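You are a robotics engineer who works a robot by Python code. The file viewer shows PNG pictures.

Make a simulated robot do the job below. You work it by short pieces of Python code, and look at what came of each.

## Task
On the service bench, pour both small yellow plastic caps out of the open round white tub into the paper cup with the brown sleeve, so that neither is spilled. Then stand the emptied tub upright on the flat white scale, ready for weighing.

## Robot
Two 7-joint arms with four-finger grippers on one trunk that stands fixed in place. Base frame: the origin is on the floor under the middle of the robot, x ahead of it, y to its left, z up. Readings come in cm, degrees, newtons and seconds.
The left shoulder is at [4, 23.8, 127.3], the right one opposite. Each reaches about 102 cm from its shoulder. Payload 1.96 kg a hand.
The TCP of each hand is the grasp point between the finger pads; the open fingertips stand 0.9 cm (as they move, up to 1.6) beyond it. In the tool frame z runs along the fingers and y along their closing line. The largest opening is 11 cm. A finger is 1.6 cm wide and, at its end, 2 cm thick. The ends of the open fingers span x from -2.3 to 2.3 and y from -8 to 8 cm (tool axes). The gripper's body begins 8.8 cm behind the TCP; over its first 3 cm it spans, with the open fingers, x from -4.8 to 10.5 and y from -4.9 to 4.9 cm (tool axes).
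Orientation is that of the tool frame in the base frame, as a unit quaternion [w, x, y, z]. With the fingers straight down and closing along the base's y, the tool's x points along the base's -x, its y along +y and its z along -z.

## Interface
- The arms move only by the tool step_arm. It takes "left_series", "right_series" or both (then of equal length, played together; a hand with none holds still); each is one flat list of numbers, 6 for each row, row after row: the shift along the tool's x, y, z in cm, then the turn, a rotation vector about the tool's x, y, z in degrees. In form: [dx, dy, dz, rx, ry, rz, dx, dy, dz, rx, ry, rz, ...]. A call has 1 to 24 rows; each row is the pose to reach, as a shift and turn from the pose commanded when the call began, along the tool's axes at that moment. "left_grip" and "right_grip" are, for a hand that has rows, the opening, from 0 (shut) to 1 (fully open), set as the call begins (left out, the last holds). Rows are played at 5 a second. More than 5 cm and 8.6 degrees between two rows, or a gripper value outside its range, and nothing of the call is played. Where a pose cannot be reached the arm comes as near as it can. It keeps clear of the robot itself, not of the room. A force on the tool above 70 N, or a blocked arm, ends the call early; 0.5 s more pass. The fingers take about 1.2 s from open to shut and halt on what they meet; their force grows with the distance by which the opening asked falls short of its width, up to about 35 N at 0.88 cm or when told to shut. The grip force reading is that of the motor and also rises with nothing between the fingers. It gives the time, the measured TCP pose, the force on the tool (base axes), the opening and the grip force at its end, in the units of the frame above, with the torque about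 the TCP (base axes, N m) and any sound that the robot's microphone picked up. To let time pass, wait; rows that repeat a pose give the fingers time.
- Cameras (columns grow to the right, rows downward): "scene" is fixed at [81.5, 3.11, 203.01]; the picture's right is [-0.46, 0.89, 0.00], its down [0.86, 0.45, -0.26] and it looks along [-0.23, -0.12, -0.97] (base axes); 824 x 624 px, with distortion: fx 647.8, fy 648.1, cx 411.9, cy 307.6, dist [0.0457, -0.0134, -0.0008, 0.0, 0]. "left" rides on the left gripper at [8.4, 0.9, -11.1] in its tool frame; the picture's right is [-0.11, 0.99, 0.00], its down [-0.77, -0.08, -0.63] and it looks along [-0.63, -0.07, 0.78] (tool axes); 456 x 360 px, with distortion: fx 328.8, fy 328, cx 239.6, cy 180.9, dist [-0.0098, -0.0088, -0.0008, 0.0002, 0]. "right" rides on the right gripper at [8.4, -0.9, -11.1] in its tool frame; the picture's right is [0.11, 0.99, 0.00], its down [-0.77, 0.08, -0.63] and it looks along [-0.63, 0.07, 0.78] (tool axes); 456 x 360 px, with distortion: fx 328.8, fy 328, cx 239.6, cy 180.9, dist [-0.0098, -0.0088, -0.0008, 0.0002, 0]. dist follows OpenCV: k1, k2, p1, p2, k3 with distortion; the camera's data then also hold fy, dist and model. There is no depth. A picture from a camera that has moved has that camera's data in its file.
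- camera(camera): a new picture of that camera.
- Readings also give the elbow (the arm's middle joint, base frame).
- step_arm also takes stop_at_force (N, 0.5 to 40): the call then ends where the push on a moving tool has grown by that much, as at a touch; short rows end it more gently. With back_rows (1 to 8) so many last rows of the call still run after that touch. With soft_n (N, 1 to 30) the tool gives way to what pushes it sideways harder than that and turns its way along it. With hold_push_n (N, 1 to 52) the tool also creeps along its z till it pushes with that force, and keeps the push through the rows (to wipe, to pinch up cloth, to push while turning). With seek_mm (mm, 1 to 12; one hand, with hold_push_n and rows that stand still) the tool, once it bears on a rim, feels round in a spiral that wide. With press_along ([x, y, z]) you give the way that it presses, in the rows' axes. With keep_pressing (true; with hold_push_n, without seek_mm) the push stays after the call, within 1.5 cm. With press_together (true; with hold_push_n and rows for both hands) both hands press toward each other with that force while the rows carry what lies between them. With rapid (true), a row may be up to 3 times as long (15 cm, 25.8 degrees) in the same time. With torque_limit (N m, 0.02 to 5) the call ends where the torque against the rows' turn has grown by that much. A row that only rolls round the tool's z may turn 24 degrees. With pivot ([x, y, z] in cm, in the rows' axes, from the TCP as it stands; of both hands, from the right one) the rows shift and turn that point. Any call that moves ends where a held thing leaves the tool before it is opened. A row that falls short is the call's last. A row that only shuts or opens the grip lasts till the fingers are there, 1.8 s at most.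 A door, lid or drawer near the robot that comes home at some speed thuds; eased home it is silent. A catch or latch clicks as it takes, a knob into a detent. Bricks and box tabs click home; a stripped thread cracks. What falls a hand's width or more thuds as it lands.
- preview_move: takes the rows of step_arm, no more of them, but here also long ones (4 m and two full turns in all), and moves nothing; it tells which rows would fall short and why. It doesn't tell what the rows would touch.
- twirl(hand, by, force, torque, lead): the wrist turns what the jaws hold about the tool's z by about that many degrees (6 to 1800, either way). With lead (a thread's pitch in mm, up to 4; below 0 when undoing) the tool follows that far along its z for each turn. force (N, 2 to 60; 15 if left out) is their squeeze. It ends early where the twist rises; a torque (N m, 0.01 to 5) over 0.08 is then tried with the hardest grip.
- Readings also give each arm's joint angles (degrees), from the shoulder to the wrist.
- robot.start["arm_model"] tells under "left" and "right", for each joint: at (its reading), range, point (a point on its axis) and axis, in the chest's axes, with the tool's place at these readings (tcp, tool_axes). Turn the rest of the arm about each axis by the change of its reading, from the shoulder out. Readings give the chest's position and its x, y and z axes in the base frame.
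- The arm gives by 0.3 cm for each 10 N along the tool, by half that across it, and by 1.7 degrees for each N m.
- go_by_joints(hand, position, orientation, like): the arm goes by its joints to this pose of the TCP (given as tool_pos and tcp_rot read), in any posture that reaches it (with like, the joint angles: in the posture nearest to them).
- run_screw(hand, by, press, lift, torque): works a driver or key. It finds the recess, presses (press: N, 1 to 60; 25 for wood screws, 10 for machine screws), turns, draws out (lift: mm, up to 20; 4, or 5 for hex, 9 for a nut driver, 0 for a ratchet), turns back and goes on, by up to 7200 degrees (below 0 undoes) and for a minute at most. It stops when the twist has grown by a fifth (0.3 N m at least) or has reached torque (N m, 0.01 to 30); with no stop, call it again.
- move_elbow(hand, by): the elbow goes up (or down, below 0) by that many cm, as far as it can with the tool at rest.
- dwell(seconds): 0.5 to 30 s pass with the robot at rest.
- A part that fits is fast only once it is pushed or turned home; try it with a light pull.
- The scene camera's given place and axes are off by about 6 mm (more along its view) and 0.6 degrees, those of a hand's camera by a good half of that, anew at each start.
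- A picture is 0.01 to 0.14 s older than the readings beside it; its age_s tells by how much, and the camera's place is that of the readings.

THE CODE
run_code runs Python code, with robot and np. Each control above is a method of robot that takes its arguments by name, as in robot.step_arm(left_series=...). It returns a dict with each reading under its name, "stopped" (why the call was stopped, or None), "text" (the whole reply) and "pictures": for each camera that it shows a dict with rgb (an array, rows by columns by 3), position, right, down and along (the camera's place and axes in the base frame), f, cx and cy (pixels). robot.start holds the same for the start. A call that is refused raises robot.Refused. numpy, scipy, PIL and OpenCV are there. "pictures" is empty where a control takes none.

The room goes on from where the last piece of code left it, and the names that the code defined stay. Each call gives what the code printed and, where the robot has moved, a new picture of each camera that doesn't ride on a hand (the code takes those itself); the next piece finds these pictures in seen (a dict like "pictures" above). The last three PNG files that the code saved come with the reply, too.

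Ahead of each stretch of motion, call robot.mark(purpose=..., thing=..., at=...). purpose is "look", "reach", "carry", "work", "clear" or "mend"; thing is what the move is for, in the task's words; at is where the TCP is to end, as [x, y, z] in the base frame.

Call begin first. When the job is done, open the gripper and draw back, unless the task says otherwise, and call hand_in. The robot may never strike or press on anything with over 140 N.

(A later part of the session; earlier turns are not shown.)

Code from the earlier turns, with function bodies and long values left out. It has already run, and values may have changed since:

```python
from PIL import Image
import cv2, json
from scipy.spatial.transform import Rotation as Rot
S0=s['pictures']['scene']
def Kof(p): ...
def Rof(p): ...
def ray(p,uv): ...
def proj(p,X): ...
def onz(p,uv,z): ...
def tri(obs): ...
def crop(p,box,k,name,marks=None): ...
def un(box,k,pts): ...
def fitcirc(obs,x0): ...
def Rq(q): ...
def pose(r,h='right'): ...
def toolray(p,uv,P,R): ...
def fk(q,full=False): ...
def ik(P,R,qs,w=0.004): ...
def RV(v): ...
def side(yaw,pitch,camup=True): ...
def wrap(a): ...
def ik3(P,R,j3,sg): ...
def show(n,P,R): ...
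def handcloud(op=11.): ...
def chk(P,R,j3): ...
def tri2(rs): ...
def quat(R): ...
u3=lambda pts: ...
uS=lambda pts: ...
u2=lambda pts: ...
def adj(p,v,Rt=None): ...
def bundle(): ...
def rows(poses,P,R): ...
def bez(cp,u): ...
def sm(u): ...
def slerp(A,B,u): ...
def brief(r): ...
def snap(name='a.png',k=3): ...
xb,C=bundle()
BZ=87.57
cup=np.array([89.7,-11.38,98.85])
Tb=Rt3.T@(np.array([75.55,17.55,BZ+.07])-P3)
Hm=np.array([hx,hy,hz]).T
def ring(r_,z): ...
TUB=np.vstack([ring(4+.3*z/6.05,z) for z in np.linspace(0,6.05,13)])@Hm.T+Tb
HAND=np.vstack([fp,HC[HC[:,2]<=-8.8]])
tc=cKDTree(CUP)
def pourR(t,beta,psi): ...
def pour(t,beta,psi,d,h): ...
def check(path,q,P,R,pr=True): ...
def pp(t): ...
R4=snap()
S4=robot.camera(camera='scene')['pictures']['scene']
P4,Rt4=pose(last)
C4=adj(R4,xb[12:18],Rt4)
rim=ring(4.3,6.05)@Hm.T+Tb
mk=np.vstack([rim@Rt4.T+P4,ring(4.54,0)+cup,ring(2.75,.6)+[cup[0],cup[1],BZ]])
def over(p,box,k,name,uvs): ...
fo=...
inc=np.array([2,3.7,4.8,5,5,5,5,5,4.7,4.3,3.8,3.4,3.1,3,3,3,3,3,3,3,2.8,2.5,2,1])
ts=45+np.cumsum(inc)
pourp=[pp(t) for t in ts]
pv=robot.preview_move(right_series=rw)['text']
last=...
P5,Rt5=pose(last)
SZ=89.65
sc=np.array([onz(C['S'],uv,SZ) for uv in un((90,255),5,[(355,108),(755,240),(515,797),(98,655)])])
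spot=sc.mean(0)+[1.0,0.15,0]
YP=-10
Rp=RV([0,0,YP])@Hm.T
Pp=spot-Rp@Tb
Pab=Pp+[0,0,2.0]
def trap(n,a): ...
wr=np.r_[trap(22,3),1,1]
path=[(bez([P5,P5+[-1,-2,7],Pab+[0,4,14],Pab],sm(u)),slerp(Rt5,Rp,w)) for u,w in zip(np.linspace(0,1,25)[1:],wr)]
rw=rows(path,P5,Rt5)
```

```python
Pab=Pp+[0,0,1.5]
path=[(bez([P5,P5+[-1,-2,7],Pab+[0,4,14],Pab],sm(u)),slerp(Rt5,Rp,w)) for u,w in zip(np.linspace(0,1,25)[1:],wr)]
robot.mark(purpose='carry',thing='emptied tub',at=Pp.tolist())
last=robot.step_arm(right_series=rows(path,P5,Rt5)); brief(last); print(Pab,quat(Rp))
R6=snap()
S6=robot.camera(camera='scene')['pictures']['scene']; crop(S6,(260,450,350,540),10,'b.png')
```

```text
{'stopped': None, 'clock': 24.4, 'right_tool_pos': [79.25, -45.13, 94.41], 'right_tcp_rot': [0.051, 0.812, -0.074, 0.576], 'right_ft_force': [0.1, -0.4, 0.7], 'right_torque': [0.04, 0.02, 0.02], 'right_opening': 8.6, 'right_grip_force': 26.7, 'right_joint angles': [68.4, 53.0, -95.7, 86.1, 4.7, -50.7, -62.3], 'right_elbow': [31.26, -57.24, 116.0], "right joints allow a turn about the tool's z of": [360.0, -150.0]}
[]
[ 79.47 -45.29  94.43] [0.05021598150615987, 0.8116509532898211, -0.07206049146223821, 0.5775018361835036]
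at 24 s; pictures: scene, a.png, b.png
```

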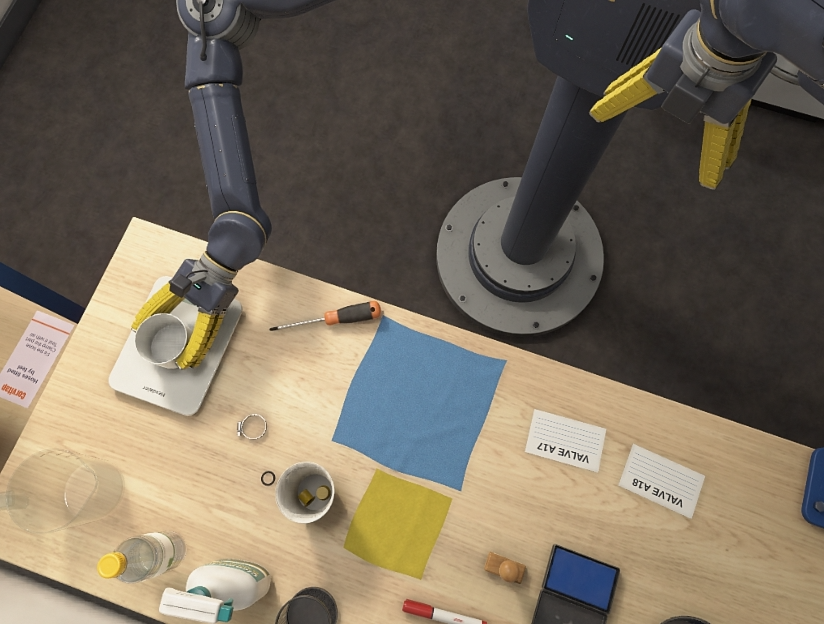

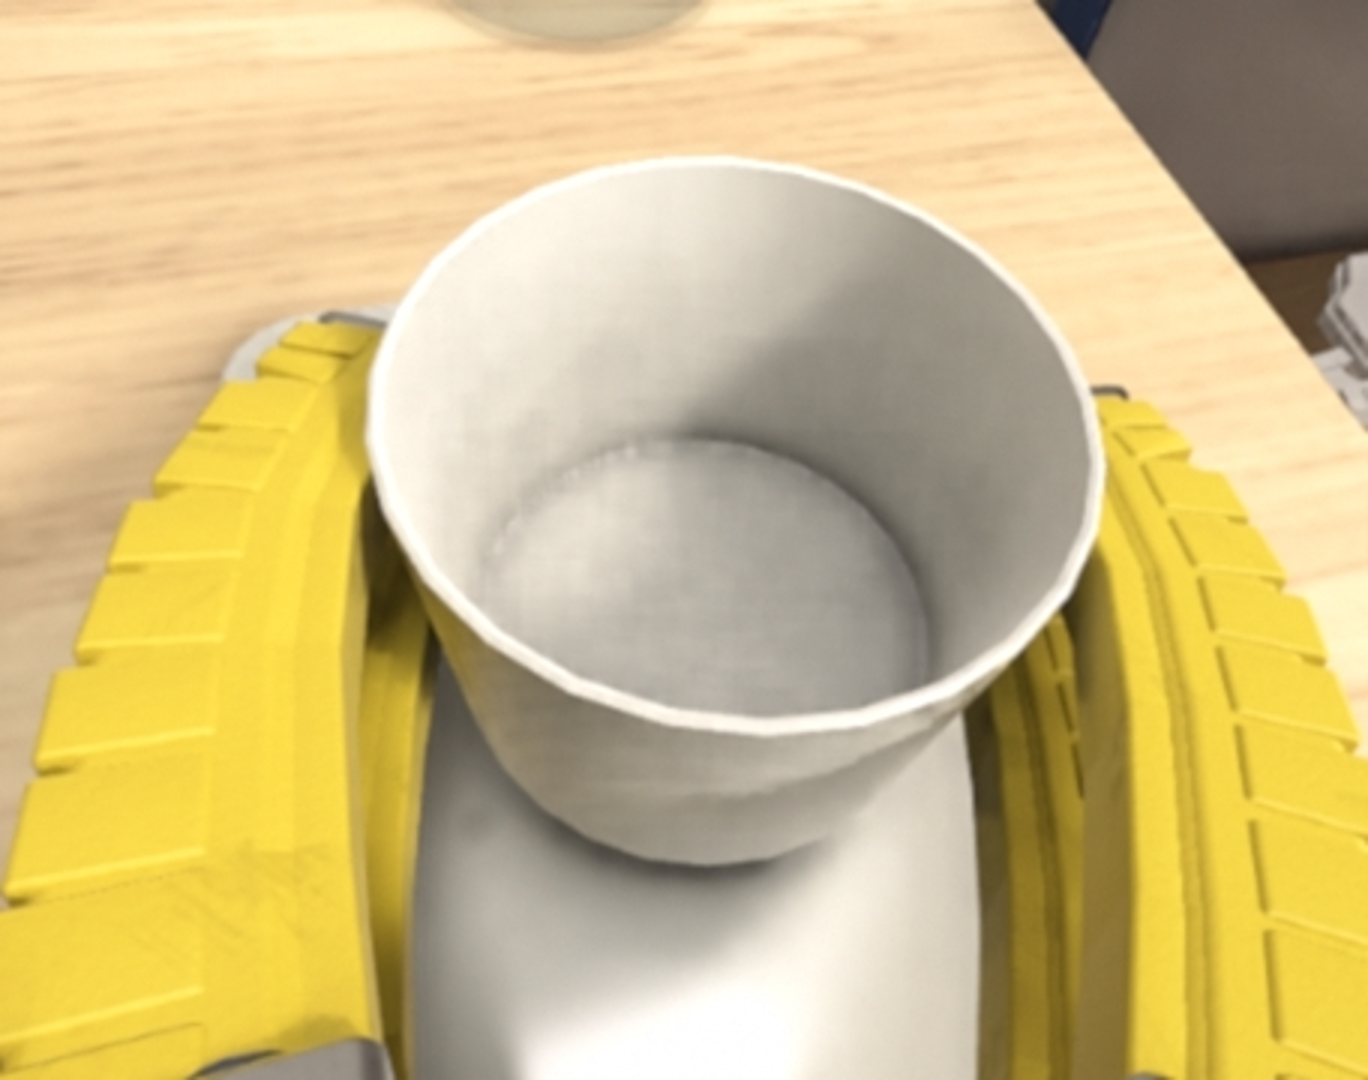

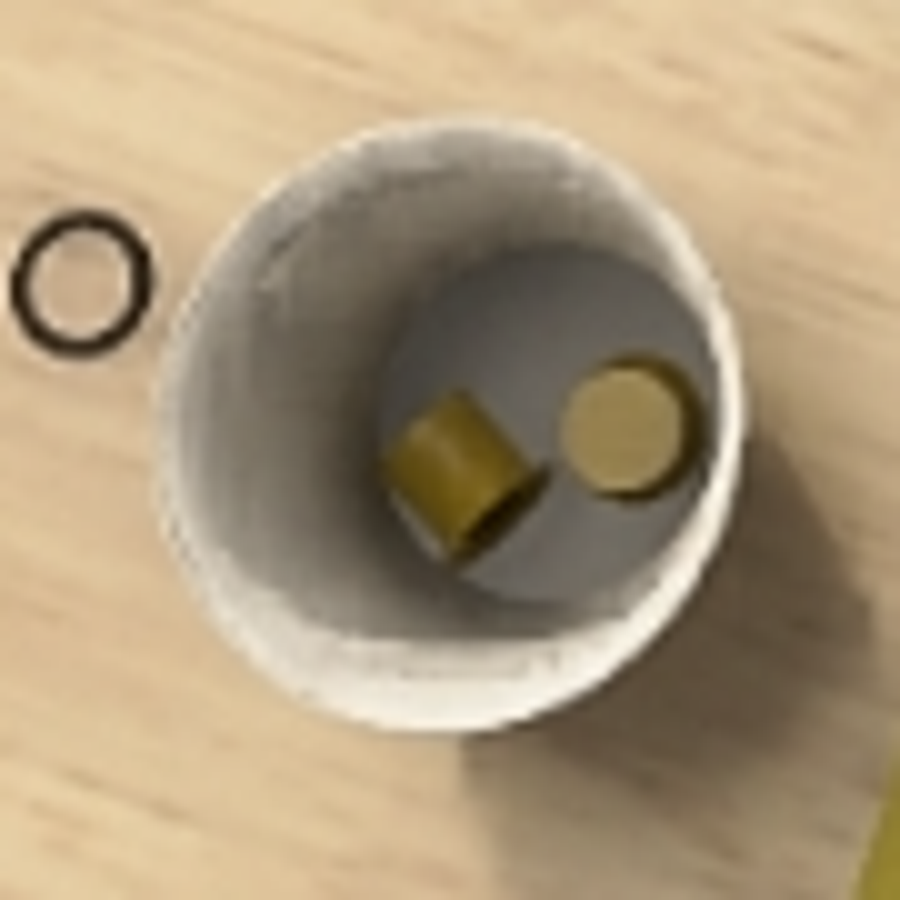

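```python
P6,Rt6=pose(last)
dz=np.cumsum([.3,.35,.3,.2]+[.13]*10)
robot.mark(purpose='carry',thing='emptied tub',at=(P6-[0,0,1.6]).tolist())
last=robot.step_arm(right_series=rows([(P6-[0,0,d],Rt6) for d in dz],P6,Rt6),stop_at_force=3); brief(last)
R7=snap()
```

```text
{'stopped': "stopped in row 11 (right hand): the force on the tool changed by as much as was asked; the commanded pose now lies on the row's line, as far along as the tool got", 'clock': 27.1, 'right_tool_pos': [79.43, -45.13, 92.51], 'right_tcp_rot': [0.051, 0.812, -0.075, 0.576], 'right_ft_force': [0.2, -0.9, 1.5], 'right_torque': [0.0, -0.02, 0.0], 'right_opening': 8.6, 'right_grip_force': 26.7, 'right_joint angles': [66.6, 52.1, -95.3, 84.3, 2.3, -49.9, -60.8], 'right_elbow': [31.16, -56.5, 115.08], "right joints allow a turn about the tool's z of": [360.0, -150.0]}
["stopped in row 11 (right hand): the force on the tool changed by as much as was asked; the commanded pose now lies on the row's line, as far along as the tool got"]
at 27 s; pictures: scene, a.png
```

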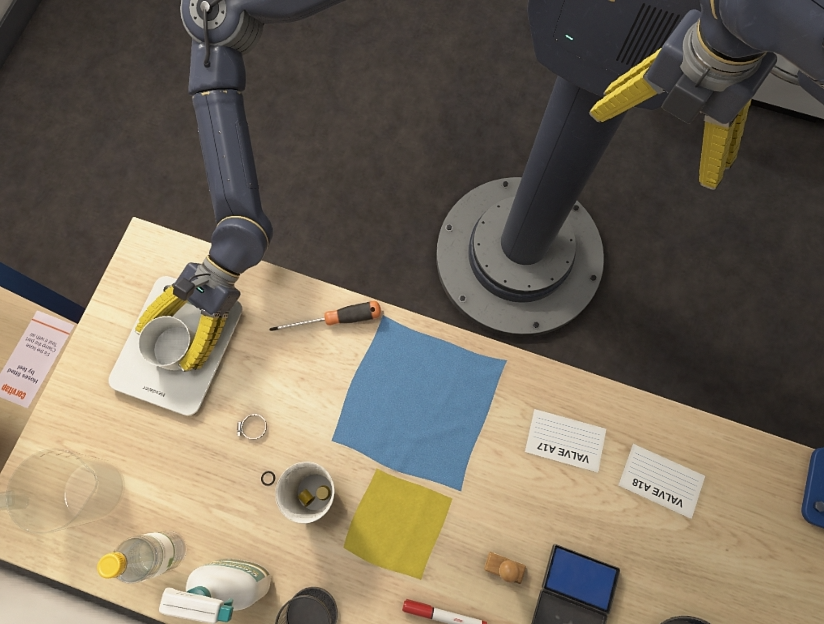

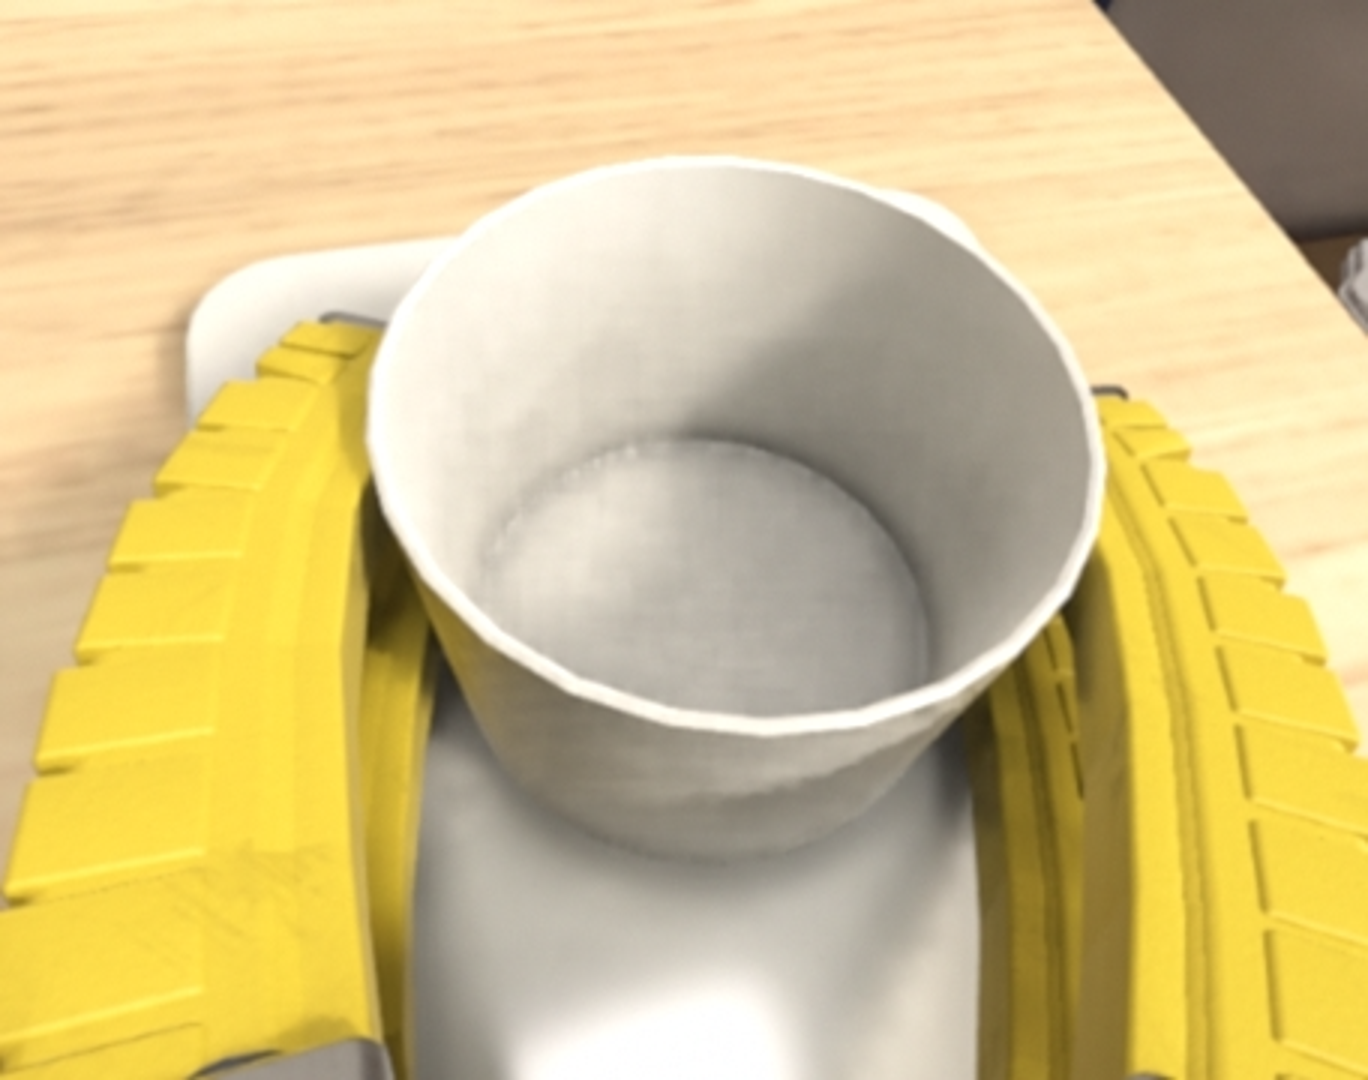

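```python
P7,Rt7=pose(last); hp=np.array([np.cos(np.radians(YP)),np.sin(np.radians(YP)),0])
Pe=P7-hp*14+[0,0,15]
robot.mark(purpose='clear',thing='emptied tub',at=Pe.tolist())
last=robot.step_arm(right_series=[0]*6,right_grip=1.0); brief(last)
if last['right_opening']>10.6:
    path=[(bez([P7,P7-hp*6+[0,0,1.8],Pe+hp*2-[0,0,7],Pe],sm(u)),Rt7) for u in np.linspace(0,1,12)[1:]]
    last=robot.step_arm(right_series=rows(path,P7,Rt7)); brief(last)
R8=snap()
S8=robot.camera(camera='scene')['pictures']['scene']; crop(S8,(80,240,380,540),4,'b.png')
d=np.abs(cv2.GaussianBlur(S8['rgb'],(3,3),0).astype(float)*S0['rgb'][400:].mean()/S8['rgb'][400:].mean()-cv2.GaussianBlur(S0['rgb'],(3,3),0))
Image.fromarray(np.clip(d*3,0,255).astype('uint8')).save('c.png')
```

```text
{'stopped': None, 'clock': 27.9, 'right_tool_pos': [79.42, -45.13, 92.5], 'right_tcp_rot': [0.051, 0.812, -0.075, 0.576], 'right_ft_force': [0.0, -1.0, -0.2], 'right_mean force': [-0.27, -0.1, 0.06], 'right_torque': [-0.04, 0.0, 0.02], 'right_opening': 10.99, 'right_grip_force': 0.0, 'right_joint angles': [66.6, 52.1, -95.3, 84.3, 2.3, -49.9, -60.7], 'right_elbow': [31.16, -56.5, 115.08], "right joints allow a turn about the tool's z of": [360.0, -150.0]}
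[]
{'stopped': None, 'clock': 30.5, 'right_tool_pos': [65.34, -42.84, 107.58], 'right_tcp_rot': [0.051, 0.812, -0.074, 0.577], 'right_ft_force': [1.1, -0.4, 0.3], 'right_torque': [0.02, 0.03, -0.03], 'right_opening': 10.99, 'right_grip_force': 0.1, 'right_joint angles': [74.5, 69.6, -91.6, 122.0, 23.3, -73.2, -67.3], 'right_elbow': [21.67, -64.02, 122.22], "right joints allow a turn about the tool's z of": [360.0, -130.0]}
[]
at 31 s; pictures: scene, a.png, b.png, c.png
```

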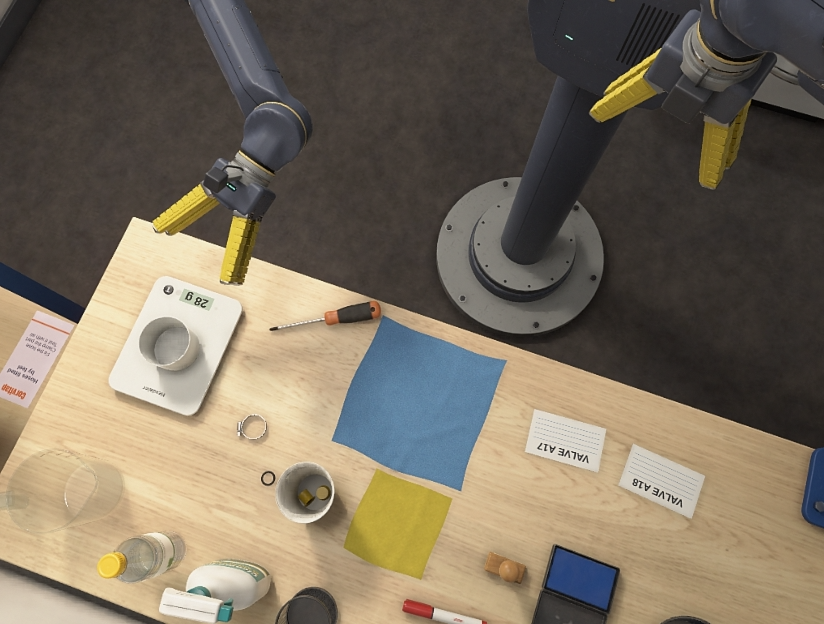

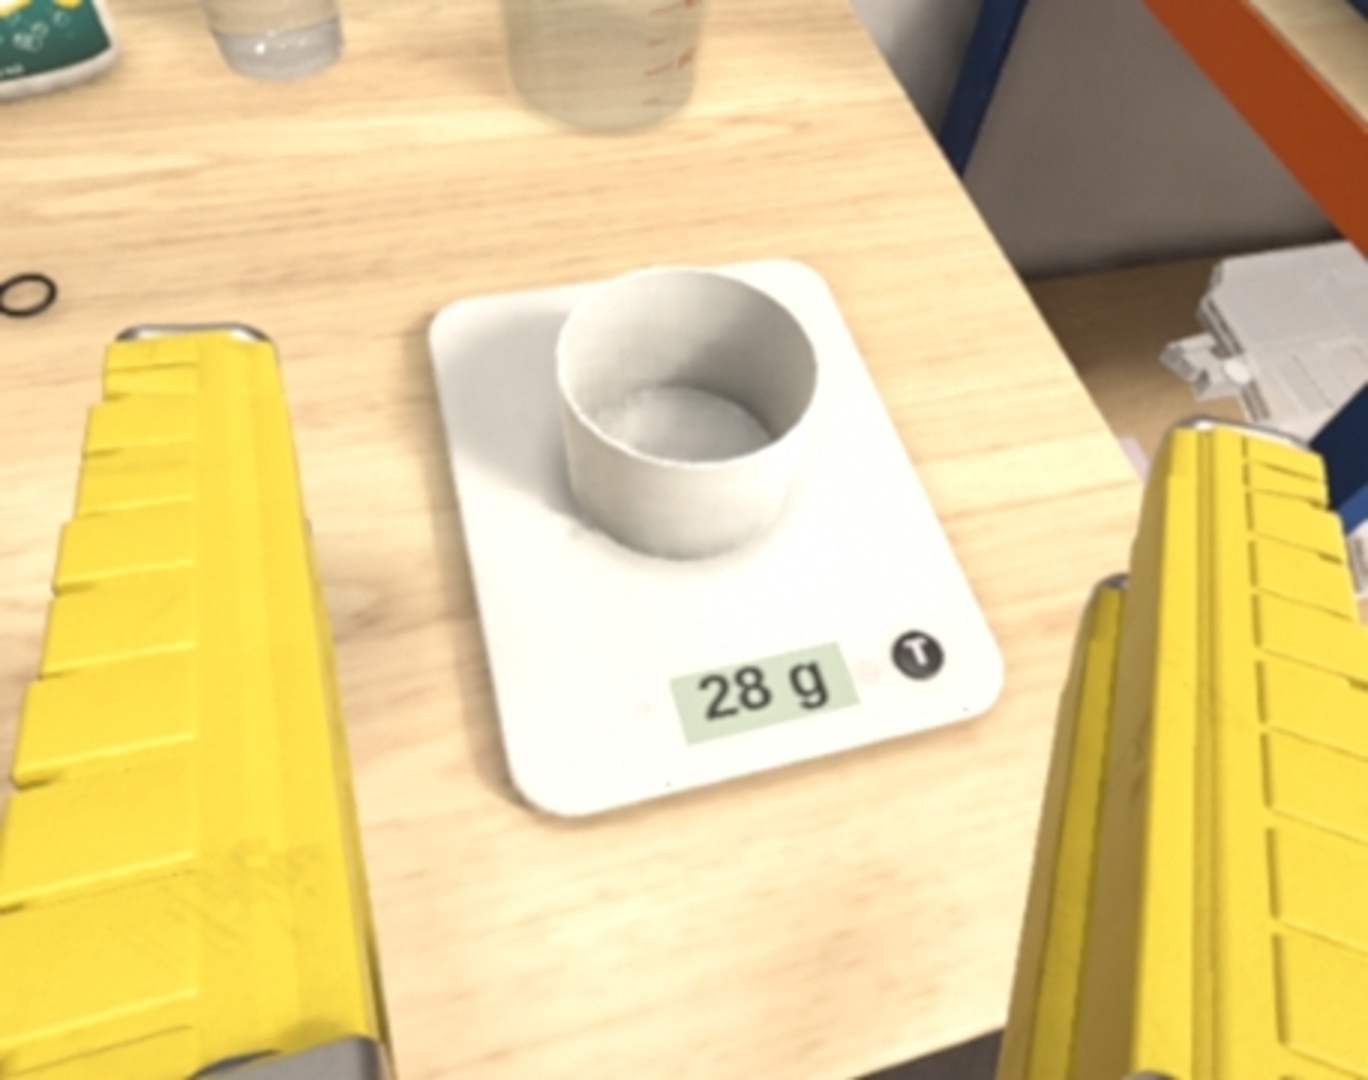

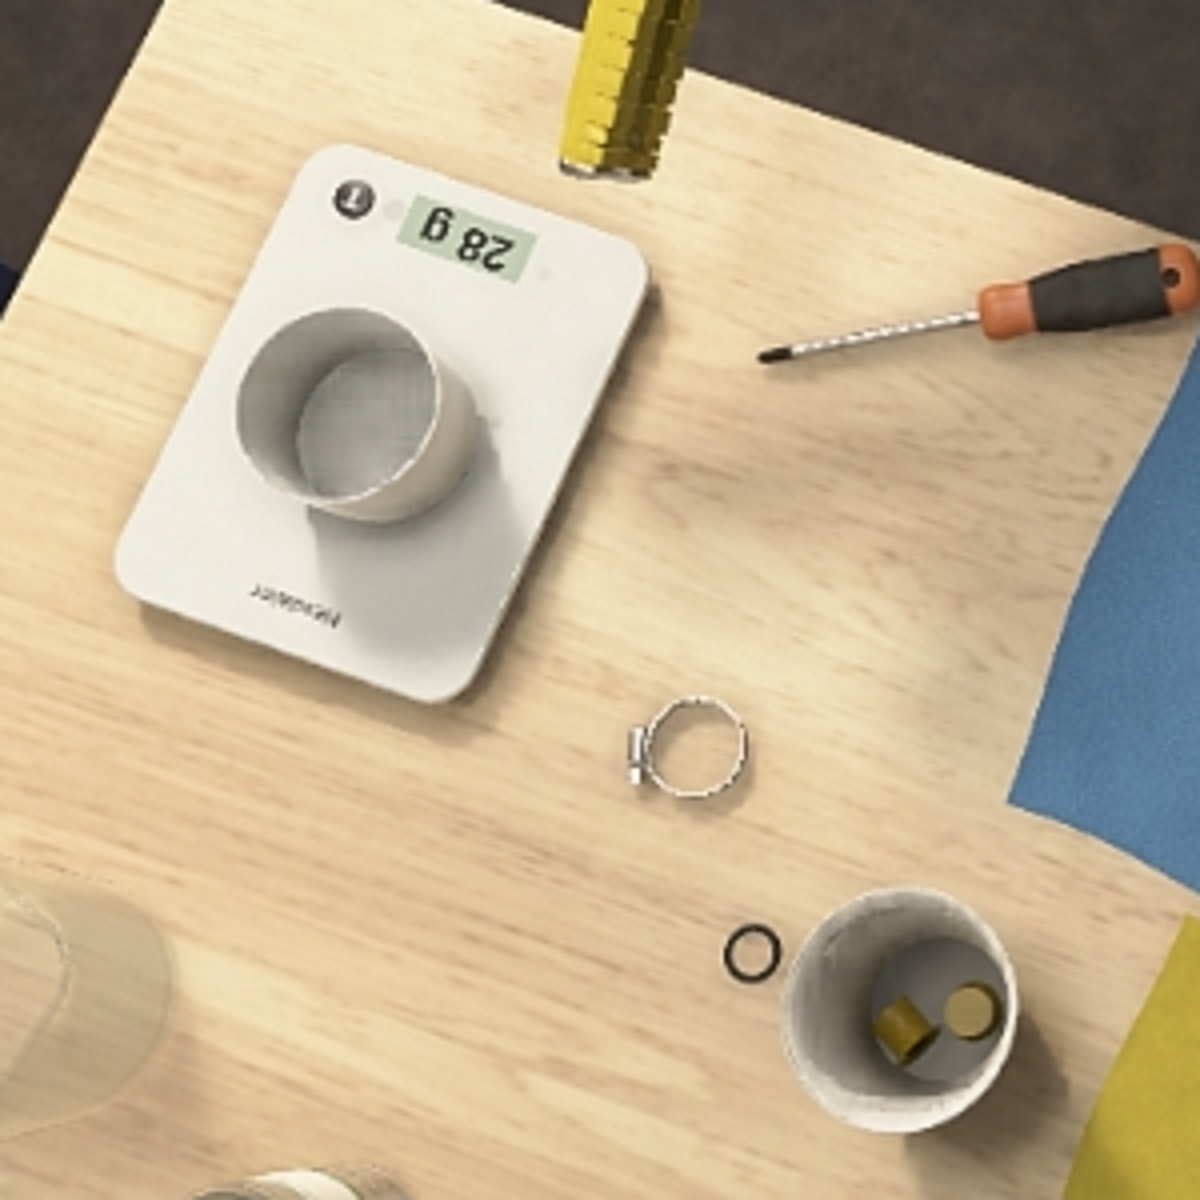

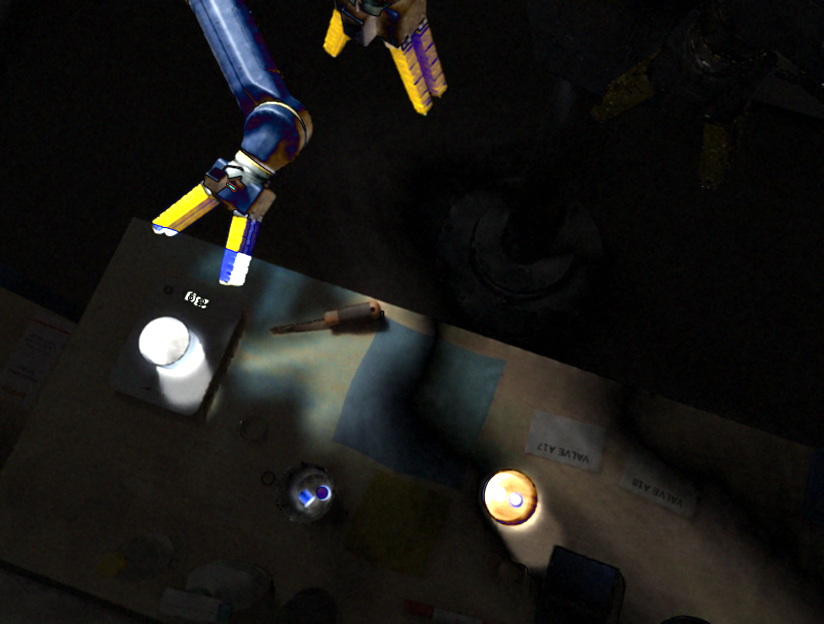

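Request:
hand_in()

```text
Handed in.
```

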